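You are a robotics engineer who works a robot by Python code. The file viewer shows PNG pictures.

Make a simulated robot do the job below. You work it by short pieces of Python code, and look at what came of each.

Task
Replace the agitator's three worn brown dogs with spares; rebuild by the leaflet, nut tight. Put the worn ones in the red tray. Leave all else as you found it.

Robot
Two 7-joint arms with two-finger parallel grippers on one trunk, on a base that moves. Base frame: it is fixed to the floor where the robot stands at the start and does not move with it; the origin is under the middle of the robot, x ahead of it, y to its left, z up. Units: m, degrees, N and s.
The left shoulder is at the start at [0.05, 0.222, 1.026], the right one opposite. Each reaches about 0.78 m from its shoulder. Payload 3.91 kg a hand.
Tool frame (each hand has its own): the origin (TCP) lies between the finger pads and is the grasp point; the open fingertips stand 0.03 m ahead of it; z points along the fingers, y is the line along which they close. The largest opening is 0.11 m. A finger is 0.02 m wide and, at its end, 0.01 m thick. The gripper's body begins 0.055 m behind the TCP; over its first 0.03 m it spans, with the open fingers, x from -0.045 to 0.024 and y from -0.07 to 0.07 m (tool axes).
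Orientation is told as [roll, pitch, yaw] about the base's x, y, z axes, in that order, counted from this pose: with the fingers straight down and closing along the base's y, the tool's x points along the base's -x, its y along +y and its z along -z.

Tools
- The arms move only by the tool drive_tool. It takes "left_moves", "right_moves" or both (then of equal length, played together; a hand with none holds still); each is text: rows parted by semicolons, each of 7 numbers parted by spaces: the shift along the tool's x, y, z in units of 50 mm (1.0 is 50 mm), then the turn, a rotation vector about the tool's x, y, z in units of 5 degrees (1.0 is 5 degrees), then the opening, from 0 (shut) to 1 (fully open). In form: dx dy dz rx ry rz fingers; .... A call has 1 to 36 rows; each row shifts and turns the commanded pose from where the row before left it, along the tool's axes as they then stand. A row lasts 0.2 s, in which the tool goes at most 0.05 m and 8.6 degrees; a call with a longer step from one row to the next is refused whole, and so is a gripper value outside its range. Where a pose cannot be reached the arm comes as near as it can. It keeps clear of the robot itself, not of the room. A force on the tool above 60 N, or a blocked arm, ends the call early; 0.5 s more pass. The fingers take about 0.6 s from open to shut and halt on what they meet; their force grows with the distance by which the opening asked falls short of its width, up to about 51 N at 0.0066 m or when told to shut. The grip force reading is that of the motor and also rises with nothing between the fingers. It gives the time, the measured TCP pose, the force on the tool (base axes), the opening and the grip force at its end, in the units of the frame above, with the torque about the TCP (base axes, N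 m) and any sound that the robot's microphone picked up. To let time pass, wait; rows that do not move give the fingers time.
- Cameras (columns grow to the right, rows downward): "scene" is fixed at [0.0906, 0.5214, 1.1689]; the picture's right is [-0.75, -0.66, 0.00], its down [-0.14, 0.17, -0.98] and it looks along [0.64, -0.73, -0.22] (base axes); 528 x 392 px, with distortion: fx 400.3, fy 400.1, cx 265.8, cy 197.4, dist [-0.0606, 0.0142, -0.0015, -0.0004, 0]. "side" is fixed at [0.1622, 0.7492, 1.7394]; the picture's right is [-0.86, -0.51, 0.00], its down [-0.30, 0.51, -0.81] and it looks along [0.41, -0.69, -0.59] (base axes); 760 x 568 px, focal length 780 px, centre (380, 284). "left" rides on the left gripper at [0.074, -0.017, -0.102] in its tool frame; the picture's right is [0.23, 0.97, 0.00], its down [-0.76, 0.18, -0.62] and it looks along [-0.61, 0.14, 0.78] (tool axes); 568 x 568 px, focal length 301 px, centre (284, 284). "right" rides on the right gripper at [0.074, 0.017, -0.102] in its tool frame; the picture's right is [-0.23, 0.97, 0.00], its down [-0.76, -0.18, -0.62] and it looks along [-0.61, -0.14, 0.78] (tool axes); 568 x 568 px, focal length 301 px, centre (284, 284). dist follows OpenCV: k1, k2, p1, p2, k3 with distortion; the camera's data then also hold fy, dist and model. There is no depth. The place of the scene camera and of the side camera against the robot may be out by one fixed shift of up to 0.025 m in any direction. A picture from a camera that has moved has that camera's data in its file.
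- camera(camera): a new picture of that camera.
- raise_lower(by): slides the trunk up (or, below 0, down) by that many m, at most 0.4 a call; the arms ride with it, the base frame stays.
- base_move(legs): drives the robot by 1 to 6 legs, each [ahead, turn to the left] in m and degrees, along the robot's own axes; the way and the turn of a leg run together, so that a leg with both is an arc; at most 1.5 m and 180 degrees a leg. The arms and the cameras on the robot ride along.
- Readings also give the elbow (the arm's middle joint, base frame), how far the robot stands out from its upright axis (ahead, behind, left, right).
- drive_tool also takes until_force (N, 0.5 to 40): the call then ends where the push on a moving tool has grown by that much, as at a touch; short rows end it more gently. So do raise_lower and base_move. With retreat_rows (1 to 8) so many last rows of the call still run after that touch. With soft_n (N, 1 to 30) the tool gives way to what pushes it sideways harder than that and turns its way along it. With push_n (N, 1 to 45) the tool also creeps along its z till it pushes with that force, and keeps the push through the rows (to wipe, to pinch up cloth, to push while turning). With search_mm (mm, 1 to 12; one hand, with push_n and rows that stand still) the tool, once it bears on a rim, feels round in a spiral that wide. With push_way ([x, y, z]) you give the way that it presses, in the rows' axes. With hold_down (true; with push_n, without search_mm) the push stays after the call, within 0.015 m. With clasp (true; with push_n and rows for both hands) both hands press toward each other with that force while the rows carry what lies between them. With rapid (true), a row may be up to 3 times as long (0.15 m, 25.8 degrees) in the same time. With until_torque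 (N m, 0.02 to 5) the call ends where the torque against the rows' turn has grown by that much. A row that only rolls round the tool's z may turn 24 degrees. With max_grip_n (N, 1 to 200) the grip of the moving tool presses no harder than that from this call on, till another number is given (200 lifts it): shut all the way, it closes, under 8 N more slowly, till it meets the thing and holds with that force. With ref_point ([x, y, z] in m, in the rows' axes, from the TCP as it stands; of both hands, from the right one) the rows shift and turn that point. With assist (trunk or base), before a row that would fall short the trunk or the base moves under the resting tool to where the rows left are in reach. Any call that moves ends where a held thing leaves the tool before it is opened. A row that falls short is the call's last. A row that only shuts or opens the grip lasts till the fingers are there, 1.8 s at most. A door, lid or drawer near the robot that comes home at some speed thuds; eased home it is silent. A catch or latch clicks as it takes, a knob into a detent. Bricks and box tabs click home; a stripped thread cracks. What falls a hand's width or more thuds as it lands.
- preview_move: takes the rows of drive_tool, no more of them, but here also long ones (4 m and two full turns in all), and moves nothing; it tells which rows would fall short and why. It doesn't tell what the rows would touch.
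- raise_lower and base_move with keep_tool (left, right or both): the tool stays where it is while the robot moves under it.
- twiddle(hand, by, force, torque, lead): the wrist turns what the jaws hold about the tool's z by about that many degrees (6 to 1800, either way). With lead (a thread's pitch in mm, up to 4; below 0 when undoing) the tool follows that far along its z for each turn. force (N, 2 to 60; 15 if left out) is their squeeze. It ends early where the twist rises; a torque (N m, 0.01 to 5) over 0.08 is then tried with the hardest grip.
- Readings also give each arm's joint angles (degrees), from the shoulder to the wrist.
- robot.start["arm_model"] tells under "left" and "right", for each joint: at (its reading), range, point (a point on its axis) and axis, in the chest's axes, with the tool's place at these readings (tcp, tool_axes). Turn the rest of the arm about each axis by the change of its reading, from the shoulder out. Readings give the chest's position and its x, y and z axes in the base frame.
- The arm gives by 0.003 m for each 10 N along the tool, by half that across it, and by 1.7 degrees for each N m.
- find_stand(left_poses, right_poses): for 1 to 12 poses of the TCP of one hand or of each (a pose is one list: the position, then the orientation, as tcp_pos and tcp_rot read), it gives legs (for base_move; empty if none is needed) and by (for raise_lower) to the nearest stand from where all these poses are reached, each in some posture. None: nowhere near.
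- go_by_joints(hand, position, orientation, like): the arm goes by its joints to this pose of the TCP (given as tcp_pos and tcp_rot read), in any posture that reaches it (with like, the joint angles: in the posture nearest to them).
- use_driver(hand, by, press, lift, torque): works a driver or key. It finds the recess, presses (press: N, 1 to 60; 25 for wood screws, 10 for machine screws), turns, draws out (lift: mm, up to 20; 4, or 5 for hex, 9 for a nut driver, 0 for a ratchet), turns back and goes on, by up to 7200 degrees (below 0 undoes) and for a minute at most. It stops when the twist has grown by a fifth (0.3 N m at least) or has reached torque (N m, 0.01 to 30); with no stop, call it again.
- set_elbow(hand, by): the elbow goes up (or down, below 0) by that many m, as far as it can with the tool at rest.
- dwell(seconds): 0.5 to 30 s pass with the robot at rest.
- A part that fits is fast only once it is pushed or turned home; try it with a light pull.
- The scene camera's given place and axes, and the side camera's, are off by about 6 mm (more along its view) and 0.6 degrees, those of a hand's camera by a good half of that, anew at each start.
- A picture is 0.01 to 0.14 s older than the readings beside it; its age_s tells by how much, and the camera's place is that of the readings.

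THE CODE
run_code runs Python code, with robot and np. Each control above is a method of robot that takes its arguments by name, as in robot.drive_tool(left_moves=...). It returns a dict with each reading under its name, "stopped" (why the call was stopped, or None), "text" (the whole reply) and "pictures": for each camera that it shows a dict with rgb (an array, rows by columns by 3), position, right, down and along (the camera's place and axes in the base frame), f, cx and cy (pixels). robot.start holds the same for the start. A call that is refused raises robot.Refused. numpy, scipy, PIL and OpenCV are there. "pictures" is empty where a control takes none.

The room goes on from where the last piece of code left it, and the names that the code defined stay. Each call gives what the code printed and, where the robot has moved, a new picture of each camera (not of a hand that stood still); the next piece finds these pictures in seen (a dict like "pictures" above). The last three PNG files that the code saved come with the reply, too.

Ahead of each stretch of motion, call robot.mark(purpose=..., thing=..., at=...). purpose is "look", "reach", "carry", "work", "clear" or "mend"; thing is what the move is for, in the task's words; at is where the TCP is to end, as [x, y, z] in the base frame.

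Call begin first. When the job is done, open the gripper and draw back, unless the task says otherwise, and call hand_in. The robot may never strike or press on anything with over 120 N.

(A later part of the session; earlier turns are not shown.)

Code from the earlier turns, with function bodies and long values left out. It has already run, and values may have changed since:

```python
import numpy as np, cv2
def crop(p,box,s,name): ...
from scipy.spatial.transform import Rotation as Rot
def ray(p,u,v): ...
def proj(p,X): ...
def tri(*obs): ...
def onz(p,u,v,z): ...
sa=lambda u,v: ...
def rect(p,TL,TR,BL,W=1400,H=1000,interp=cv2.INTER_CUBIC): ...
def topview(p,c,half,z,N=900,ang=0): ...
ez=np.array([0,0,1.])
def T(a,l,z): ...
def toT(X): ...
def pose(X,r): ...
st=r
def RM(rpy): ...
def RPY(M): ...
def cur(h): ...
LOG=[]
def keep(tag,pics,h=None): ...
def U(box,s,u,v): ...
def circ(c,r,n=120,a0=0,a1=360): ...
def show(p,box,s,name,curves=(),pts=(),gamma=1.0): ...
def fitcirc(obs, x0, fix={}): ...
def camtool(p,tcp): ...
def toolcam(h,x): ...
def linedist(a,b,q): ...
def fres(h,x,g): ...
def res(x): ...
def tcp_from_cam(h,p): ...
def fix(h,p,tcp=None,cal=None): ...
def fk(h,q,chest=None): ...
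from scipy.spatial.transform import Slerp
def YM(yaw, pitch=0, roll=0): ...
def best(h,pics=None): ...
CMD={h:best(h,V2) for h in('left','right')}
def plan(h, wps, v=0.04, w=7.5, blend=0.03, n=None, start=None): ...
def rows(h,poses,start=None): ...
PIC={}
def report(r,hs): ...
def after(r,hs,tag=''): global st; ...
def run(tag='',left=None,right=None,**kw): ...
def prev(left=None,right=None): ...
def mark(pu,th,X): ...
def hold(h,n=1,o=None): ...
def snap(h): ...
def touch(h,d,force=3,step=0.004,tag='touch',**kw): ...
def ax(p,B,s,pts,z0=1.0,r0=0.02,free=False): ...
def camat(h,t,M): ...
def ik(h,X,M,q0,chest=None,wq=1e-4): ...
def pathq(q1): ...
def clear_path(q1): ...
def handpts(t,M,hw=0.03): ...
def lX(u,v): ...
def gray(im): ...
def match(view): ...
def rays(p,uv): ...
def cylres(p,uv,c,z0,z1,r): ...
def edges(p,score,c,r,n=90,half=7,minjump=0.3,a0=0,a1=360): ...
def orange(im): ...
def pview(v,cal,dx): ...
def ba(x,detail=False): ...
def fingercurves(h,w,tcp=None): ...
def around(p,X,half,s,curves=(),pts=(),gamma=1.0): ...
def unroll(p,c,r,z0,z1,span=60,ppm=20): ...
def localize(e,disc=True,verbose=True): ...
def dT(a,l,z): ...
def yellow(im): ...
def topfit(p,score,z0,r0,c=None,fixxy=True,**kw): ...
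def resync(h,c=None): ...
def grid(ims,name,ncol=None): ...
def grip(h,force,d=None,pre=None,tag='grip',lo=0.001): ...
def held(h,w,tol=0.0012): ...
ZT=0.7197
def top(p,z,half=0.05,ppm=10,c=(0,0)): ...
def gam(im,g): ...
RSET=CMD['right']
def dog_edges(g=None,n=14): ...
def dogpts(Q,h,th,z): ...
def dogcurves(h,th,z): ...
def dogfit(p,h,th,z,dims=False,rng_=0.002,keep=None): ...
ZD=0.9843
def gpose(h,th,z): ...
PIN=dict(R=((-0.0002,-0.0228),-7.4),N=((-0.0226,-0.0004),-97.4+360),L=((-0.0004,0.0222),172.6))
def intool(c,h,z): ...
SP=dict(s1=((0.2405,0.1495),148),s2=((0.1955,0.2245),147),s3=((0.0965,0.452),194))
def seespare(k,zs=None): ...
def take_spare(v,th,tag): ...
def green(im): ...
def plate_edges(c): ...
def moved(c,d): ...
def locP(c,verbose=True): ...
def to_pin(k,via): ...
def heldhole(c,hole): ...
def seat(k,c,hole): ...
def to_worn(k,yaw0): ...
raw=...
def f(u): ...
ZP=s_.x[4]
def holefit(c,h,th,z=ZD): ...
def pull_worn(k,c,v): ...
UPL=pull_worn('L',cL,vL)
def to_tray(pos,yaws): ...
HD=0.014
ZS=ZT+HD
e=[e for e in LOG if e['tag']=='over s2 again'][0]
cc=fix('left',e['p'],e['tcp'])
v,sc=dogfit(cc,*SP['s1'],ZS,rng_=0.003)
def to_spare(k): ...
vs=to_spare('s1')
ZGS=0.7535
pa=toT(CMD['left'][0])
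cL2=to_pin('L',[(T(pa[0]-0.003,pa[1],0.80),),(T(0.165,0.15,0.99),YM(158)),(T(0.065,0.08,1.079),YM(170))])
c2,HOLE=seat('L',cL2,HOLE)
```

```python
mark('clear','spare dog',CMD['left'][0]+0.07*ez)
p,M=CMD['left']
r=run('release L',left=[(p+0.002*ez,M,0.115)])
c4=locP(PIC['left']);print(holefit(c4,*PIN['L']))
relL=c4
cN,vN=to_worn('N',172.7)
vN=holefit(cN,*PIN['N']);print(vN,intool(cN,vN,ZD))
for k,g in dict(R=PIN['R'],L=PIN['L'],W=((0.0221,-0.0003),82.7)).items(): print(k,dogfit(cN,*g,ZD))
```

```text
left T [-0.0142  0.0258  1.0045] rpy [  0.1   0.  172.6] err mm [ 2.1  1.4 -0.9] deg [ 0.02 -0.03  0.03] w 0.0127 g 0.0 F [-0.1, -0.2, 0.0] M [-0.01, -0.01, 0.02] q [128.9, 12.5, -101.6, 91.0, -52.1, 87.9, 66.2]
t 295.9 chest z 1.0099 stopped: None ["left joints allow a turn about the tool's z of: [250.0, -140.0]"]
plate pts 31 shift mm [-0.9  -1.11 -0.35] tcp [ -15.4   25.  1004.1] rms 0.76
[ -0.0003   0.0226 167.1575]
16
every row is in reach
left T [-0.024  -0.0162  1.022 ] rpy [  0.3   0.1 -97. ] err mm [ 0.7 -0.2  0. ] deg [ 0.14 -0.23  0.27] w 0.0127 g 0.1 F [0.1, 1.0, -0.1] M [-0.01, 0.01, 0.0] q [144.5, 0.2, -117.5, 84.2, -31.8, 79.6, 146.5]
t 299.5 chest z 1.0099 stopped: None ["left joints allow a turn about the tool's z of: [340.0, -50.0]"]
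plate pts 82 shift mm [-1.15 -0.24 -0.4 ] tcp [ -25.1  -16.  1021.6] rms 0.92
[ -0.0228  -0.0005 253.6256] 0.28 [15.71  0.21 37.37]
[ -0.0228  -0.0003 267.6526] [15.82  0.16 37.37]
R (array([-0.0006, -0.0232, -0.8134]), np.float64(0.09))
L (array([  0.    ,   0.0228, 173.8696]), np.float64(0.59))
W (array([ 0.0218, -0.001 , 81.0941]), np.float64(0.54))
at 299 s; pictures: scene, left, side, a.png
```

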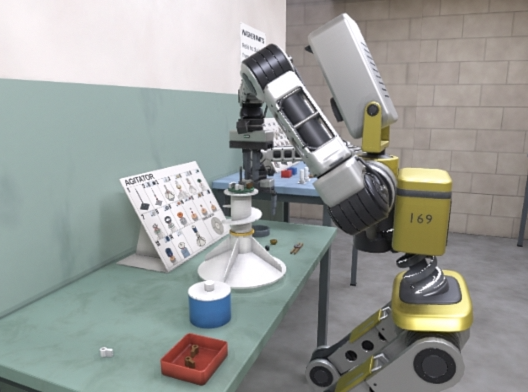

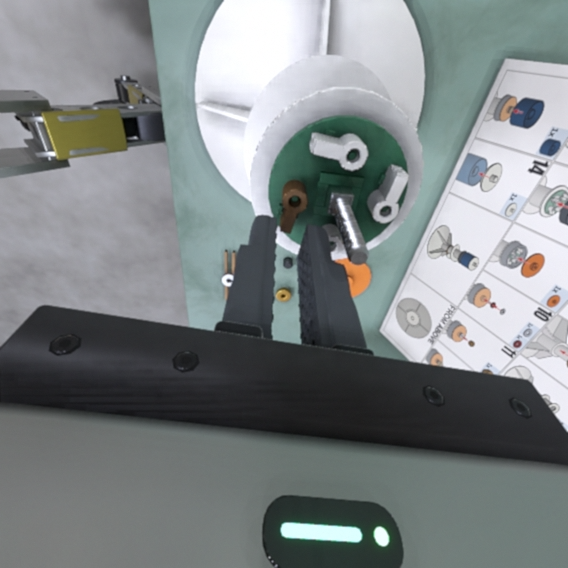

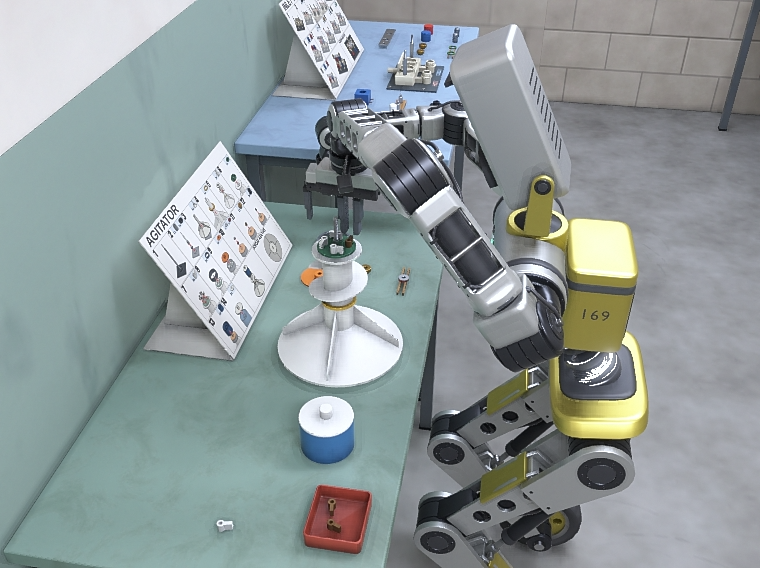

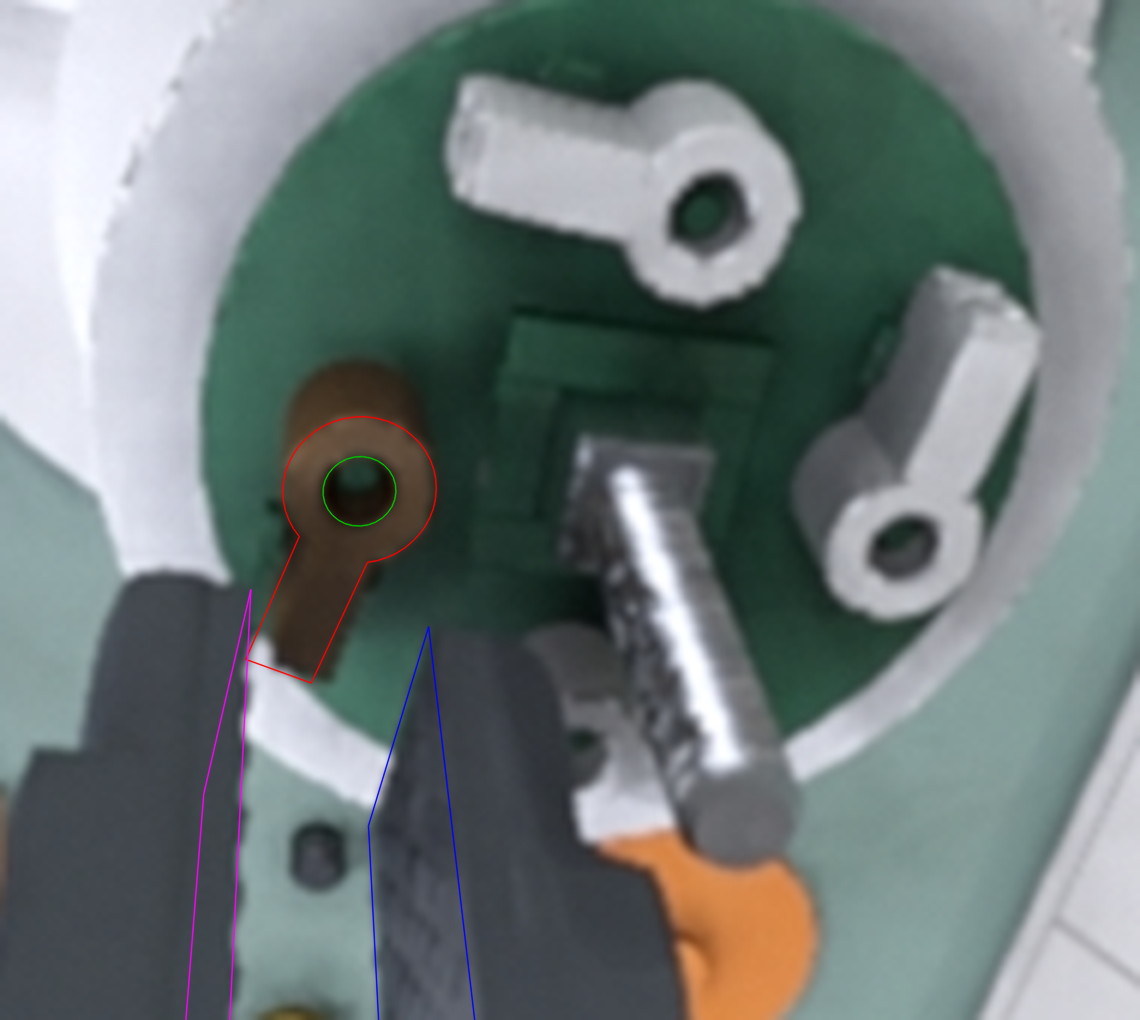

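```python
UPN=pull_worn('N',cN,vN)
to_tray((-0.104,0.398),(245,200))
```

```text
left T [-0.0245 -0.0167  1.0054] rpy [ -0.1  -0.  -97.4] err mm [ 0.3 -0.5  0.2] deg [-0.05  0.11 -0.09] w 0.0127 g 0.1 F [-0.7, -0.9, -0.4] M [-0.01, -0.01, 0.01] q [143.4, 0.2, -118.2, 86.1, -32.6, 77.2, 146.8]
t 300.9 chest z 1.0099 stopped: None ["left joints allow a turn about the tool's z of: [340.0, -50.0]"]
plate pts 53 shift mm [-0.32  0.55  0.04] tcp [ -24.6  -16.1 1005.5] rms 0.52
hole in tool [15.83 -0.2  21.15]
left T [-0.0246 -0.0167  1.0053] rpy [ -0.1  -0.  -97.4] err mm [ 0.3 -0.5  0.1] deg [-0.05  0.12 -0.09] w 0.005 g 22.0 F [-0.5, 0.1, 0.1] M [0.01, 0.02, 0.03] q [143.3, 0.2, -118.2, 86.1, -32.6, 77.2, 146.8]
t 301.7 chest z 1.0099 stopped: None ["left joints allow a turn about the tool's z of: [340.0, -50.0]"]
left T [-0.0237 -0.0159  1.0253] rpy [ -0.1  -0.1 -97.4] err mm [1.2 0.3 0.1] deg [-0.1  0.1 -0.1] w 0.005 g 22.2 F [1.0, 0.3, 0.4] M [0.03, 0.0, 0.03] q [144.3, 0.2, -117.1, 83.2, -31.7, 80.5, 145.9]
t 303.1 chest z 1.0099 stopped: None ["left joints allow a turn about the tool's z of: [340.0, -50.0]"]
plate pts 79 shift mm [-0.43 -0.85  0.03] tcp [ -24.4  -16.6 1025.3] rms 0.65
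every row is in reach
left T [-0.1038  0.3974  0.7658] rpy [  -0.2   -0.3 -160.2] err mm [ 0.2 -0.6 -0.2] deg [-0.02  0.37 -0.16] w 0.005 g 21.7 F [-0.1, -0.3, 0.1] M [-0.02, -0.04, 0.02] q [116.9, 94.2, -128.7, 129.4, -98.9, 82.5, 56.1]
t 307.4 chest z 1.0129 stopped: None ["left joints allow a turn about the tool's z of: [220.0, -110.0]"]
left T [-0.1023  0.398   0.7591] rpy [  -0.2   -0.3 -160.1] err mm [ 1.7 -0.   4.1] deg [-0.05  0.33 -0.12] w 0.005 g 22.2 F [0.3, 0.7, 0.3] M [0.01, -0.01, 0.01] q [115.9, 93.9, -129.3, 128.9, -99.7, 81.0, 56.0]
t 309.1 chest z 1.0129 stopped: stopped in row 6 (left hand): the force on the tool changed by as much as was asked; the commanded pose now lies on the row's line, as far along as the tool got ["left joints allow a turn about the tool's z of: [220.0, -110.0]", "stopped in row 6 (left hand): the force on the tool changed by as much as was asked; the commanded pose now lies on the row's line, as far along as the tool got"]
left T [-0.1023  0.398   0.7591] rpy [  -0.2   -0.3 -160.1] err mm [ 0.   0.1 -0. ] deg [ 0.  0. -0.] w 0.0143 g 0.1 F [0.3, 0.3, -0.7] M [-0.01, -0.01, -0.01] q [115.9, 93.9, -129.3, 128.9, -99.7, 81.0, 56.0]
t 309.7 chest z 1.0129 stopped: None ["left joints allow a turn about the tool's z of: [220.0, -110.0]"]
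at 310 s; pictures: scene, left, side, a.png
```

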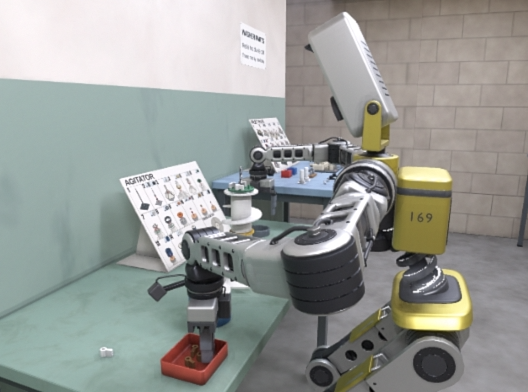

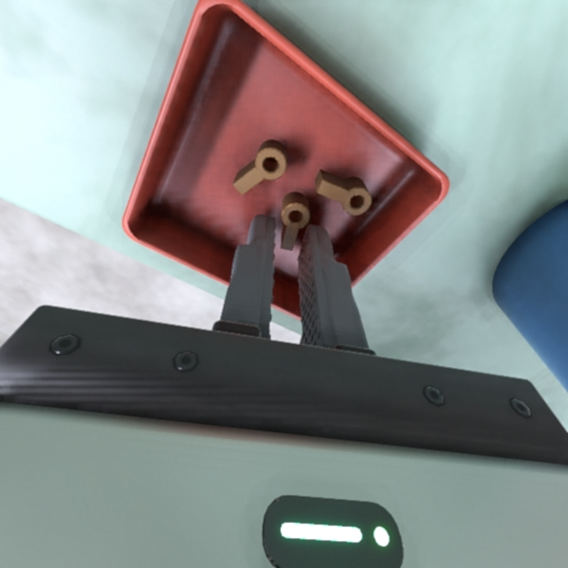

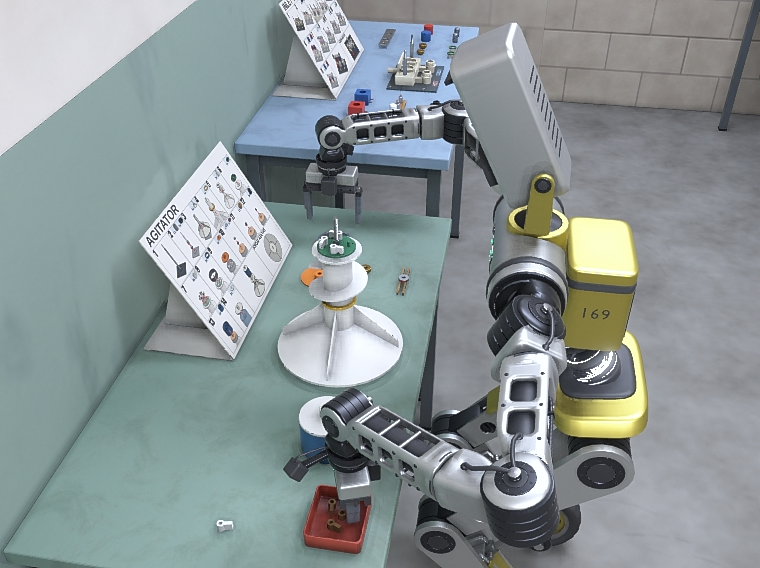

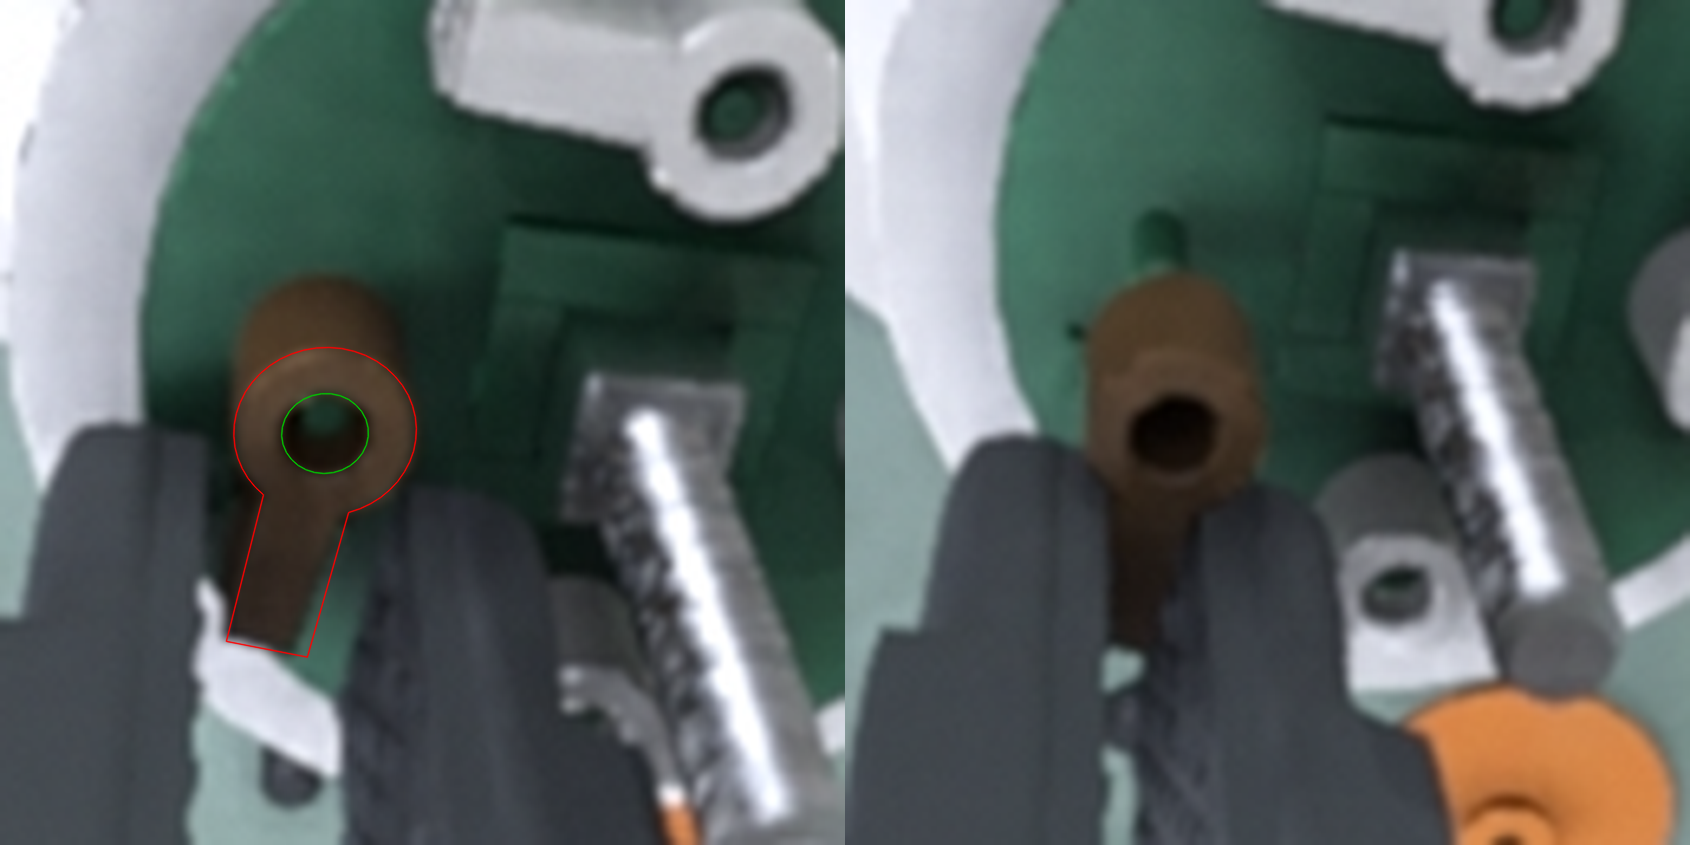

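```python
for n,c,q,k in(('R',locP(raw[3],False),(324,222),'R'),('L',UPL,(325,214),'L'),('N',UPN,(315,208),'N')):
    X=onz(c,*U((245,150),6.5,*q),ZP);d=c['position']-X;d[2]=0;X=X-0.0021*d/np.linalg.norm(d);print(n,toT(X)[:2]*1e3,np.array(PIN[k][0])*1e3)
e=[e for e in LOG if e['tag']=='left waits'][0];cc=fix('left',e['p'],e['tcp'])
e=[e for e in LOG if e['tag']=='release cup'][0];cd=fix('left',e['p'],e['tcp'])
for c_ in(cc,cd): print(dogfit(c_,*SP['s3'],ZS,rng_=0.003))
v,sc=dogfit(cd,*SP['s3'],ZS,rng_=0.003);SP['s3']=(tuple(v[:2]),v[2])
assert sc>0.25 and abs(v[2]-194)<12
vs=to_spare('s3')
```

```text
R [ -0.1 -22.1] [ -0.42 -22.58]
L [-0.6 21.9] [-0.1671 21.9559]
N [-22.7   0.1] [-22.8412  -0.3783]
(array([  0.0964,   0.4524, 191.9537]), np.float64(0.15))
(array([  0.0964,   0.4519, 191.3254]), np.float64(0.15))
Traceback (most recent call last):
  File "code84", line 8, in <module>
    assert sc>0.25 and abs(v[2]-194)<12
           ^^^^^^^^^^^^^^^^^^^^^^^^^^^^
AssertionError
at 310 s; pictures: none, as the robot has not moved
```

```python
PIN['N']=((-0.0227,0.0),262.7)
SP['s3']=((0.0964,0.4521),191.6)
vs=to_spare('s3')
```

```text
every row is in reach
left T [0.0807 0.4487 0.7744] rpy [   0.     0.  -168.3] err mm [ 0.  -0.2 -0.1] deg [ 0.03 -0.04  0.15] w 0.0143 g 0.1 F [0.2, -0.1, -0.3] M [0.0, -0.04, 0.01] q [102.7, 62.6, -117.6, 81.7, -81.7, 74.7, 28.1]
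t 312.1 chest z 1.0129 stopped: None ["left joints allow a turn about the tool's z of: [200.0, -140.0]"]
[  0.0947   0.4521 194.4607] [14.35 -0.46 40.75]
at 312 s; pictures: scene, left, side, a.png
```

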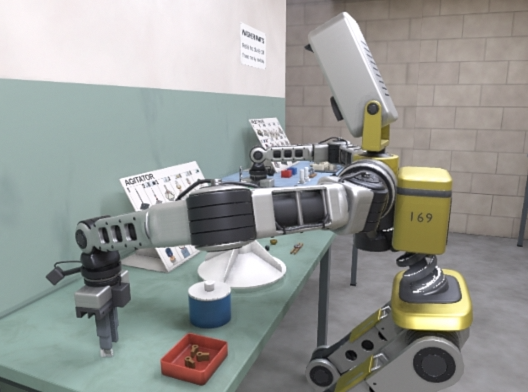

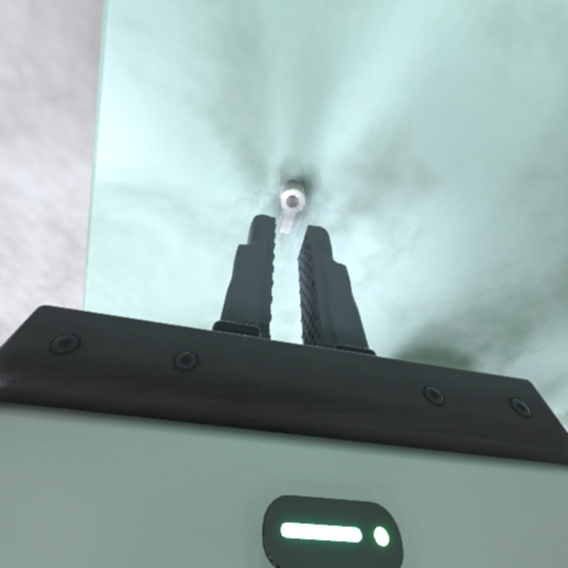

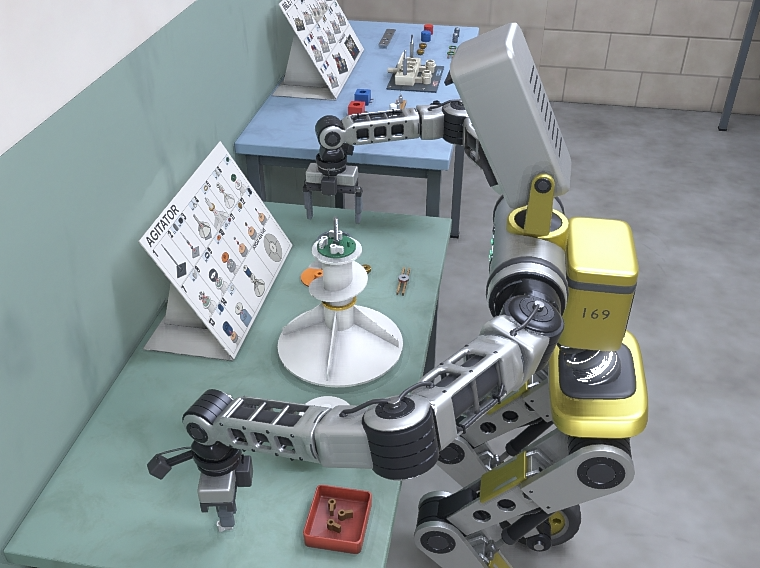

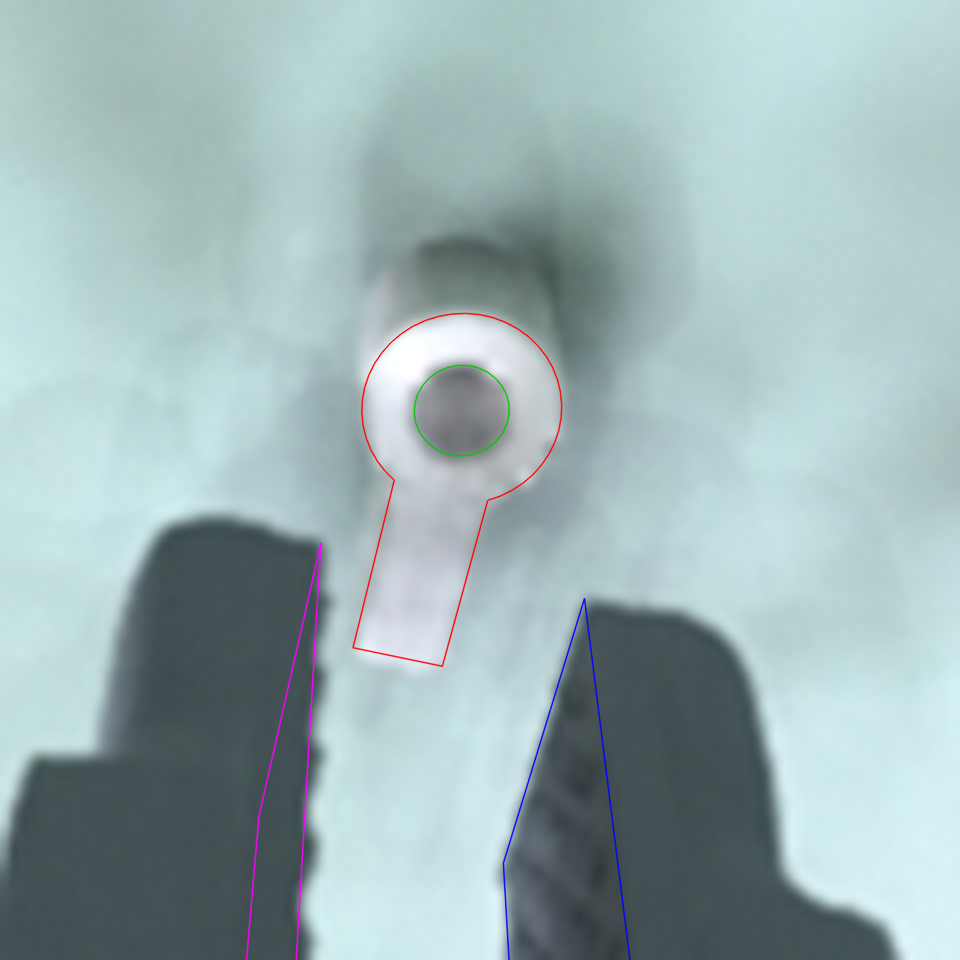

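```python
HOLE=take_spare(vs,191.6,'s3')
pa=toT(CMD['left'][0])
cN2=to_pin('N',[(T(pa[0],pa[1],0.81),),(T(0.05,0.28,0.99),YM(220)),(T(0.0,0.10,1.079),YM(248))])
print(heldhole(cN2,HOLE))
grid([show(UPN,(245,150,375,280),6.5,None),show(cN2,(245,150,375,280),6.5,None)],'b.png')
```

```text
left T [0.0788 0.4494 0.7533] rpy [   0.     0.2 -168.7] err mm [-0.2  0.5 -0.2] deg [ 0.1  -0.18 -0.31] w 0.0143 g 0.1 F [-0.1, -0.4, -0.2] M [0.0, 0.0, -0.01] q [101.1, 62.2, -119.9, 81.5, -81.6, 70.8, 27.6]
t 313.6 chest z 1.0145 stopped: None ["left joints allow a turn about the tool's z of: [200.0, -140.0]"]
before grip [16.91  0.7  19.63] 0.39
left T [0.0787 0.4493 0.7537] rpy [   0.1   -0.2 -168.8] err mm [-0.3  0.4  0.2] deg [-0.18  0.13 -0.41] w 0.0049 g 50.6 F [0.8, 0.0, 1.0] M [0.0, 0.04, 0.0] q [101.0, 62.0, -119.8, 81.1, -81.3, 71.2, 27.3]
t 314.6 chest z 1.0145 stopped: None ["left joints allow a turn about the tool's z of: [200.0, -140.0]"]
gripped [16.85  0.09 19.95] 0.34
every row is in reach
left T [-0.0264 -0.0145  1.0265] rpy [  0.   -0.1 -97.7] err mm [-1.7  1.4  1.5] deg [-0.06 -0.05 -0.42] w 0.0047 g 32.1 F [0.2, 0.1, 0.2] M [-0.02, -0.01, 0.02] q [136.2, 4.1, -106.2, 84.5, -43.0, 85.7, 153.6]
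t 318.8 chest z 1.0137 stopped: None ["left joints allow a turn about the tool's z of: [340.0, -50.0]"]
plate pts 58 shift mm [-0.98 -0.41  0.25] tcp [ -27.5  -14.5 1026.8] rms 0.6
(array([0.0167, 0.0003, 0.0199]), np.float64(0.46))
at 319 s; pictures: scene, left, side, a.png, b.png
```

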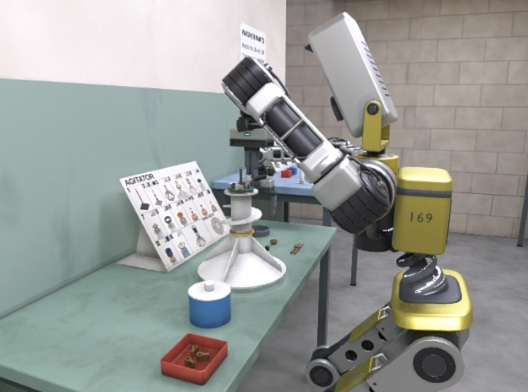

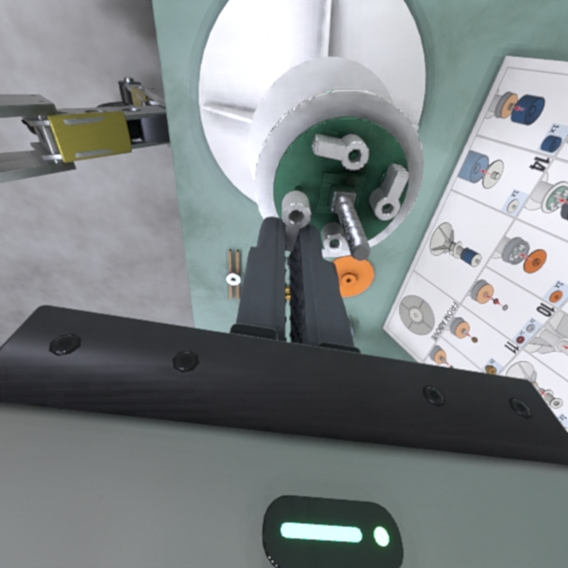

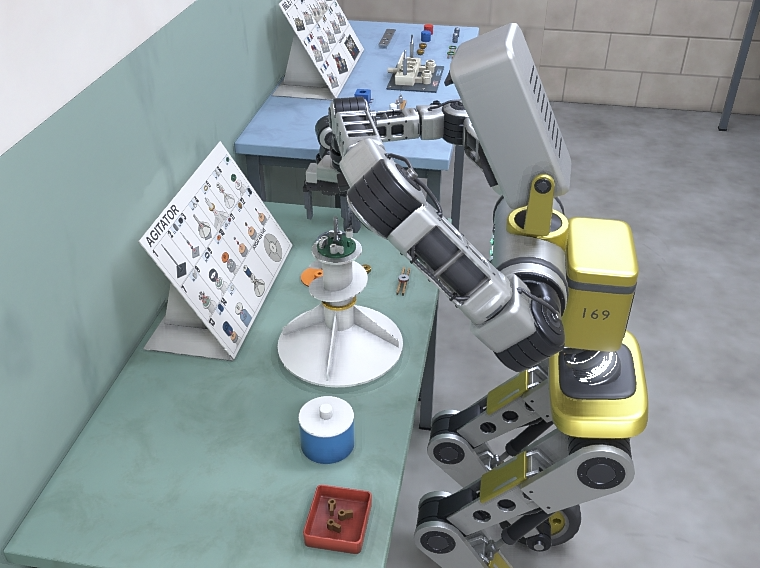

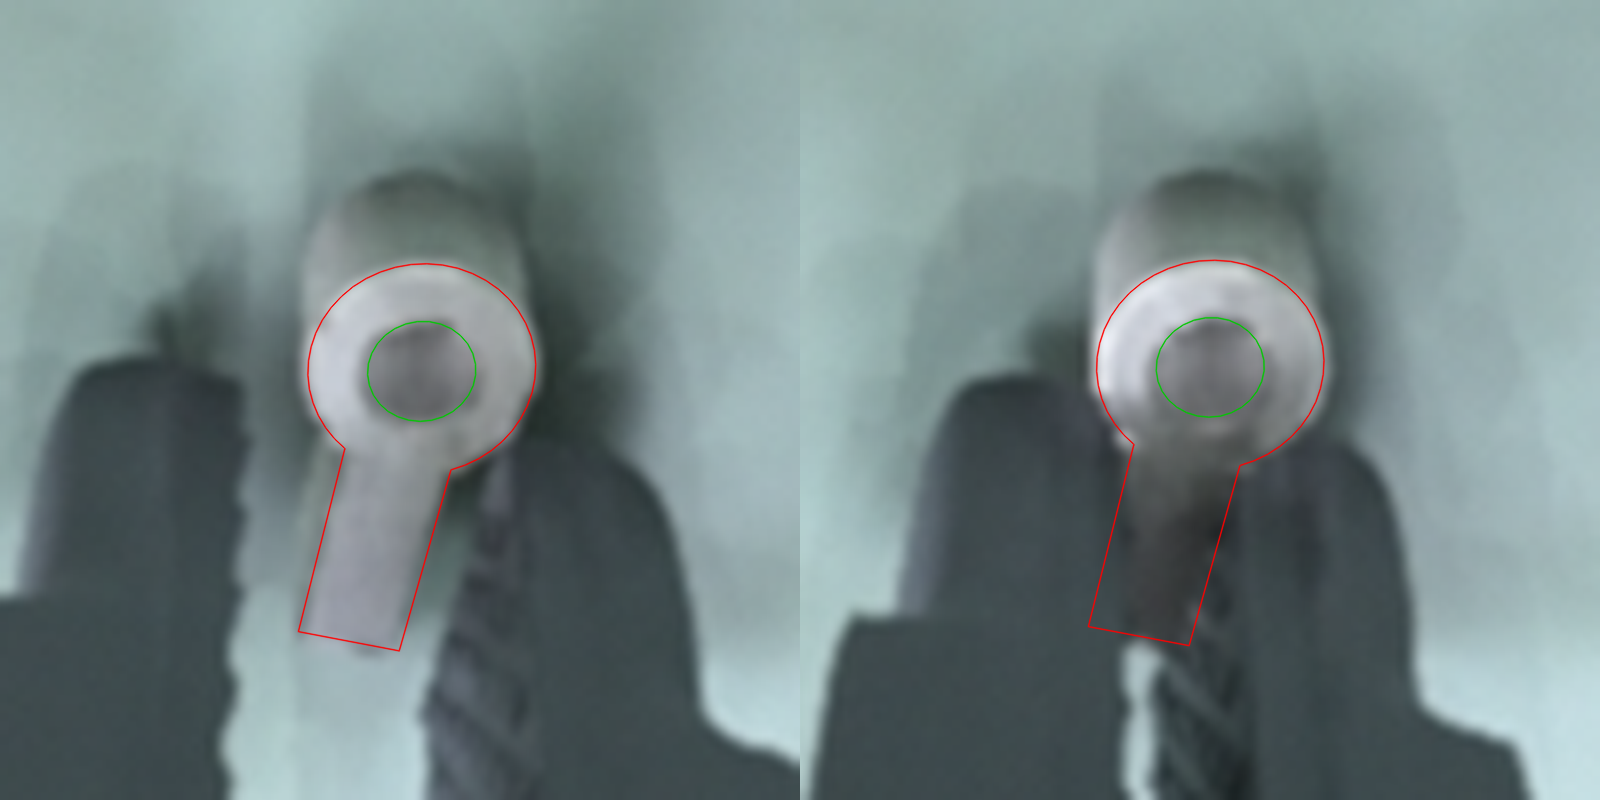

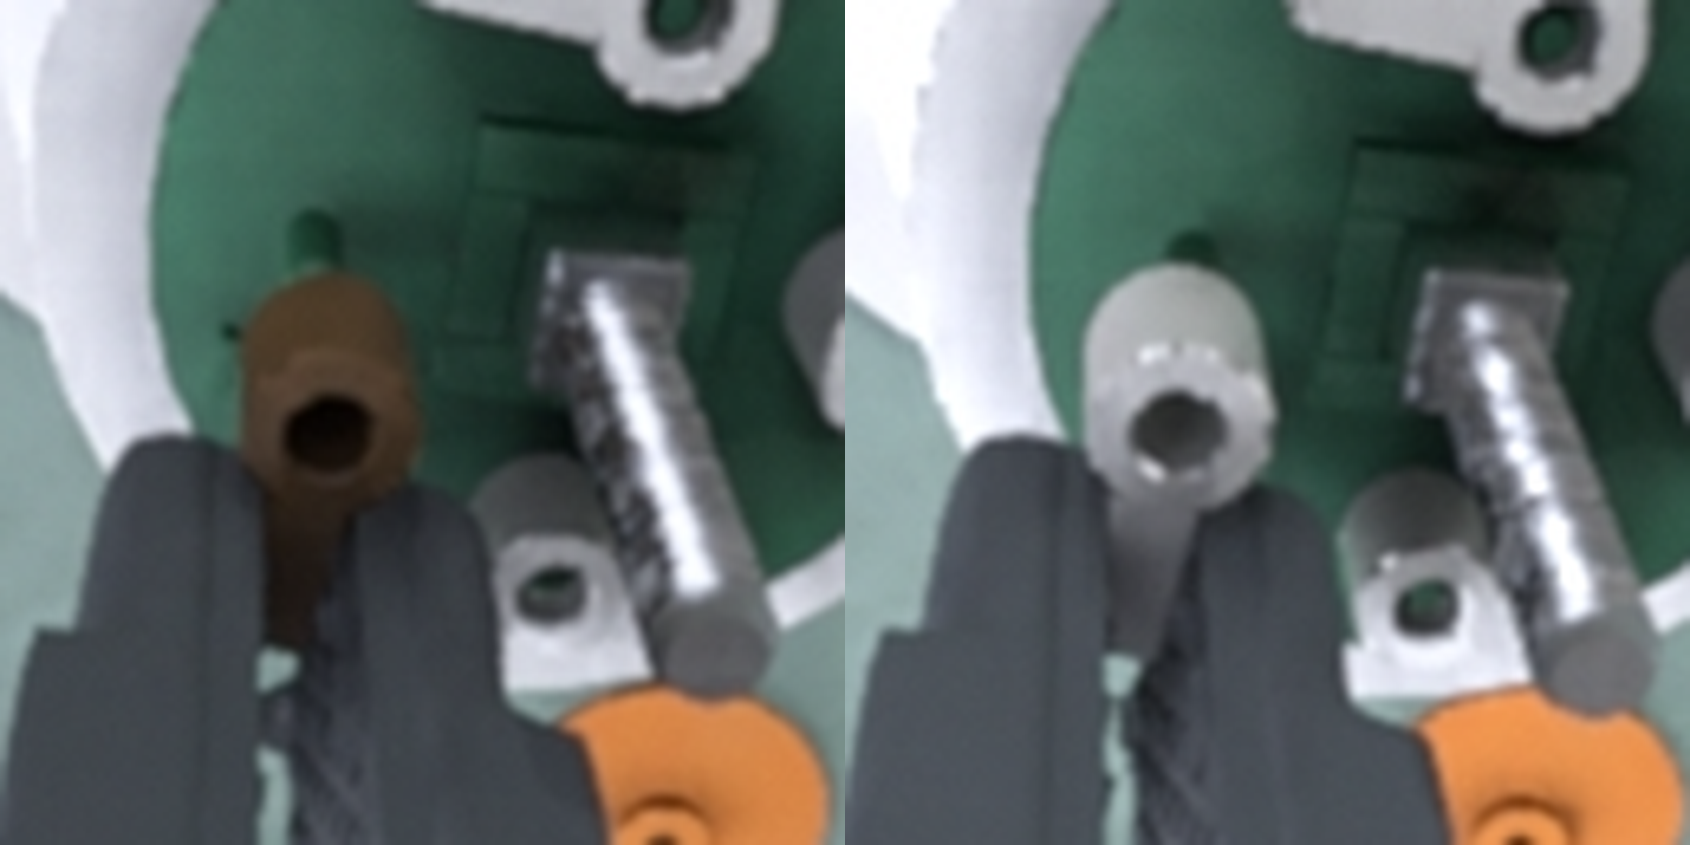

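```python
c2,HOLE=seat('N',cN2,HOLE)
grid([show(c2,(245,150,375,280),6.5,None)],'a.png')
```

```text
hole in tool [16.66  0.29 19.94] 0.46
correction [  2.39  -1.97 -22.52]
left T [-0.0246 -0.0168  1.003 ] rpy [  0.   -0.  -97.3] err mm [ 0.5 -0.3  2.3] deg [-0.01 -0.04 -0.01] w 0.0047 g 31.7 F [0.2, -0.4, 0.3] M [-0.02, 0.02, 0.03] q [134.5, 3.8, -107.6, 86.6, -44.4, 82.5, 155.0]
t 322.1 chest z 1.0136 stopped: stopped in row 13 (left hand): the force on the tool changed by as much as was asked; the commanded pose now lies on the row's line, as far along as the tool got ["left joints allow a turn about the tool's z of: [340.0, -50.0]", "stopped in row 13 (left hand): the force on the tool changed by as much as was asked; the commanded pose now lies on the row's line, as far along as the tool got"]
plate pts 42 shift mm [-0.52 -0.12  0.73] tcp [ -25.1  -16.7 1003.8] rms 0.63
above seat by mm -0.47 (array([0.0168, 0.0003, 0.02  ]), np.float64(0.59))
at 322 s; pictures: scene, left, side, a.png
```

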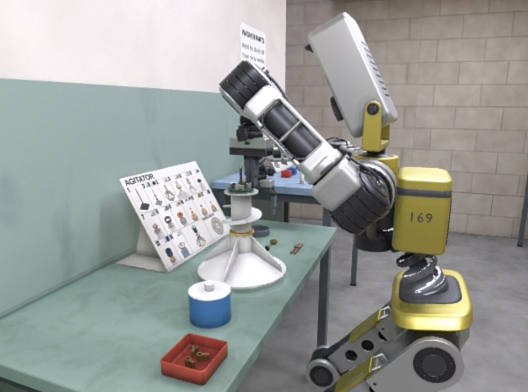

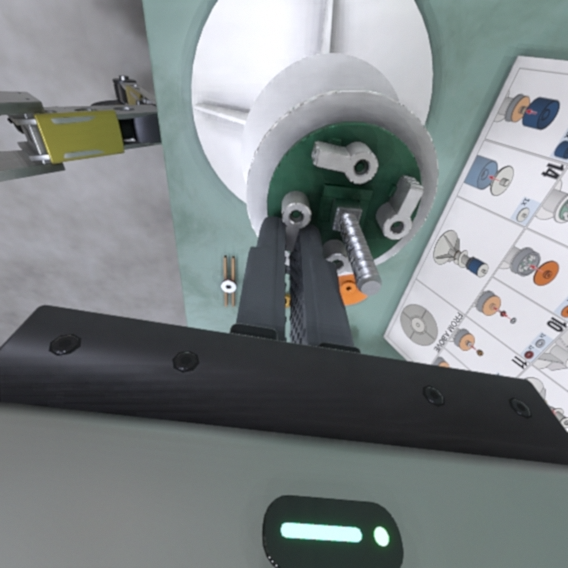

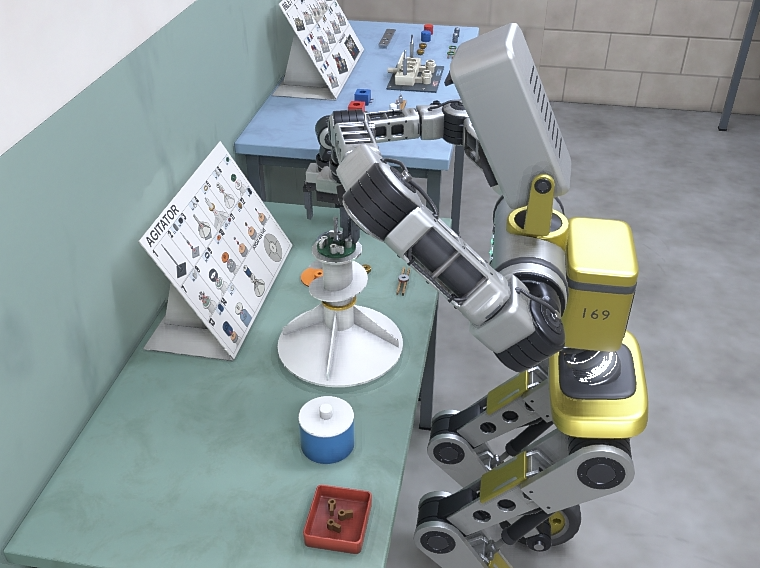

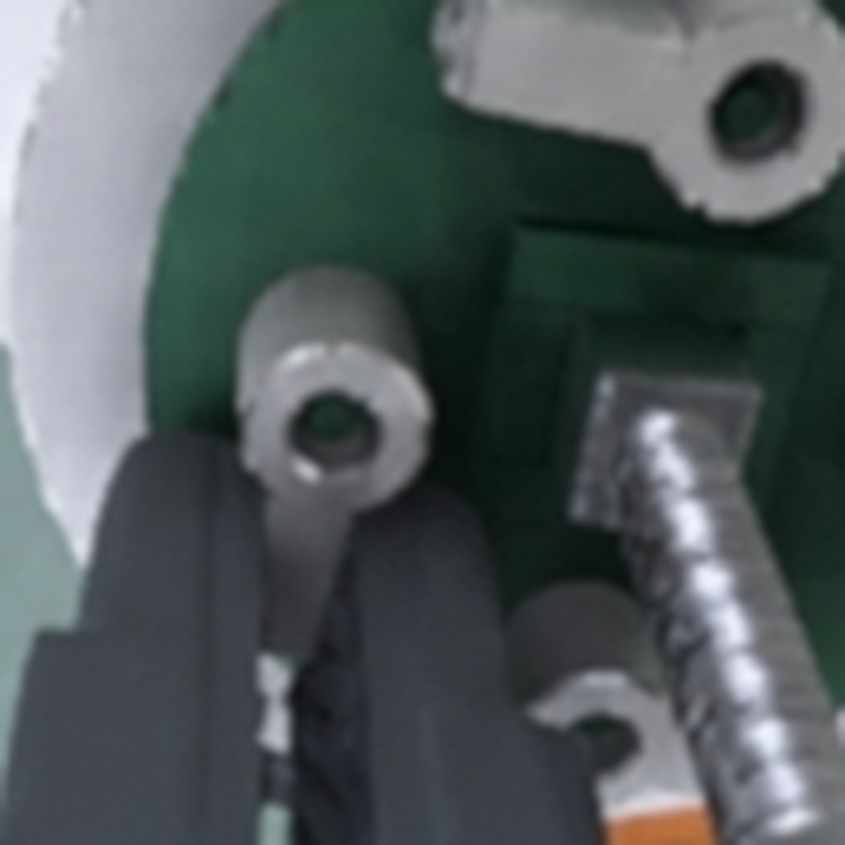

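```python
for a,l,z,y in [(0.04,0.22,1.12,208),(0.04,0.22,1.12,200),(0.05,0.21,1.12,215),(0.03,0.22,1.13,195)]:
    cm=camat('left',T(a,l,z),YM(y));print(a,l,z,y,proj(cm,T(0,0,0.98)),proj(cm,T(0,0,1.03)),proj(cm,T(0,0,1.05)))
LW=(T(0.04,0.22,1.125),YM(202))
mark('clear','spare dog',LW[0])
p,M=CMD['left']
r=run('release N',left=[(p+0.0005*ez,M,0.115)])
relN=locP(PIC['left'])
p,M=CMD['left'];pa=toT(p)
ps=plan('left',[(T(pa[0],pa[1],1.074),),(T(0,0.08,1.10),YM(240),0.2),(*LW,0.38)],blend=0.008)
t=prev(left=ps);assert t.startswith('every row')
r=run('left waits 2',left=ps)
mark('reach','dark ring',RSET[0])
r=robot.raise_lower(by=0.087,keep_tool='both');after(r,['left','right'],'trunk up 2');resync('left');resync('right')
grid([show(relN,(245,110,445,300),4.2,None),around(PIC['left'],T(0,0,0.985),60,7)[0]],'a.png')
```

```text
0.04 0.22 1.12 208 [408.8266 323.3989] [424.8788 359.5582] [432.5266 376.7856]
0.04 0.22 1.12 200 [434.8572 309.8285] [455.1713 345.8134] [464.925  363.0914]
0.05 0.21 1.12 215 [374.2384 332.3929] [385.461  368.5771] [390.7802 385.7276]
0.03 0.22 1.13 195 [454.4307 287.2631] [477.9609 321.0057] [489.3081 337.2777]
left T [-0.0246 -0.0168  1.003 ] rpy [  0.   -0.  -97.3] err mm [ 0.5 -0.1 -1.3] deg [ 0.01  0.   -0.  ] w 0.0129 g 0.1 F [0.4, 0.0, 0.1] M [0.02, -0.01, 0.01] q [134.5, 3.8, -107.6, 86.6, -44.4, 82.5, 155.0]
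t 322.8 chest z 1.0137 stopped: None ["left joints allow a turn about the tool's z of: [340.0, -50.0]"]
plate pts 40 shift mm [-0.48 -0.26  0.69] tcp [ -25.1  -16.8 1003.7] rms 0.71
every row is in reach
left T [0.0398 0.2204 1.1238] rpy [   0.1   -0.3 -157.6] err mm [-0.2  0.4 -1.2] deg [-0.34  0.16  0.43] w 0.0418 g 0.2 F [0.6, -0.6, -0.1] M [0.0, 0.0, 0.02] q [139.7, 31.7, -109.3, 75.4, -51.3, 108.9, 65.3]
t 325.8 chest z 1.0134 stopped: None ["left joints allow a turn about the tool's z of: [240.0, -120.0]"]
left T [0.0399 0.2201 1.1233] rpy [   0.1   -0.3 -157.5] err mm [-0.1  0.1 -1.7] deg [-0.33  0.16  0.53] w 0.0418 g 0.1 F [0.0, -0.6, 0.6] M [0.02, -0.01, 0.03] q [135.0, 38.0, -112.6, 90.8, -55.3, 97.0, 70.2]
right T [ 0.09   -0.3641  0.8268] rpy [ 0.2  0.  90.2] err mm [-0.2 -0.3 -2.8] deg [-0.23  0.02  0.05] w 0.1042 g 0.0 F [0.3, 0.6, 0.1] M [0.01, 0.04, -0.01] q [87.6, 60.9, -101.9, 81.1, 91.1, -76.1, -69.8]
t 327.6 chest z 1.0993 stopped: None []
at 328 s; pictures: scene, left, side, a.png
```

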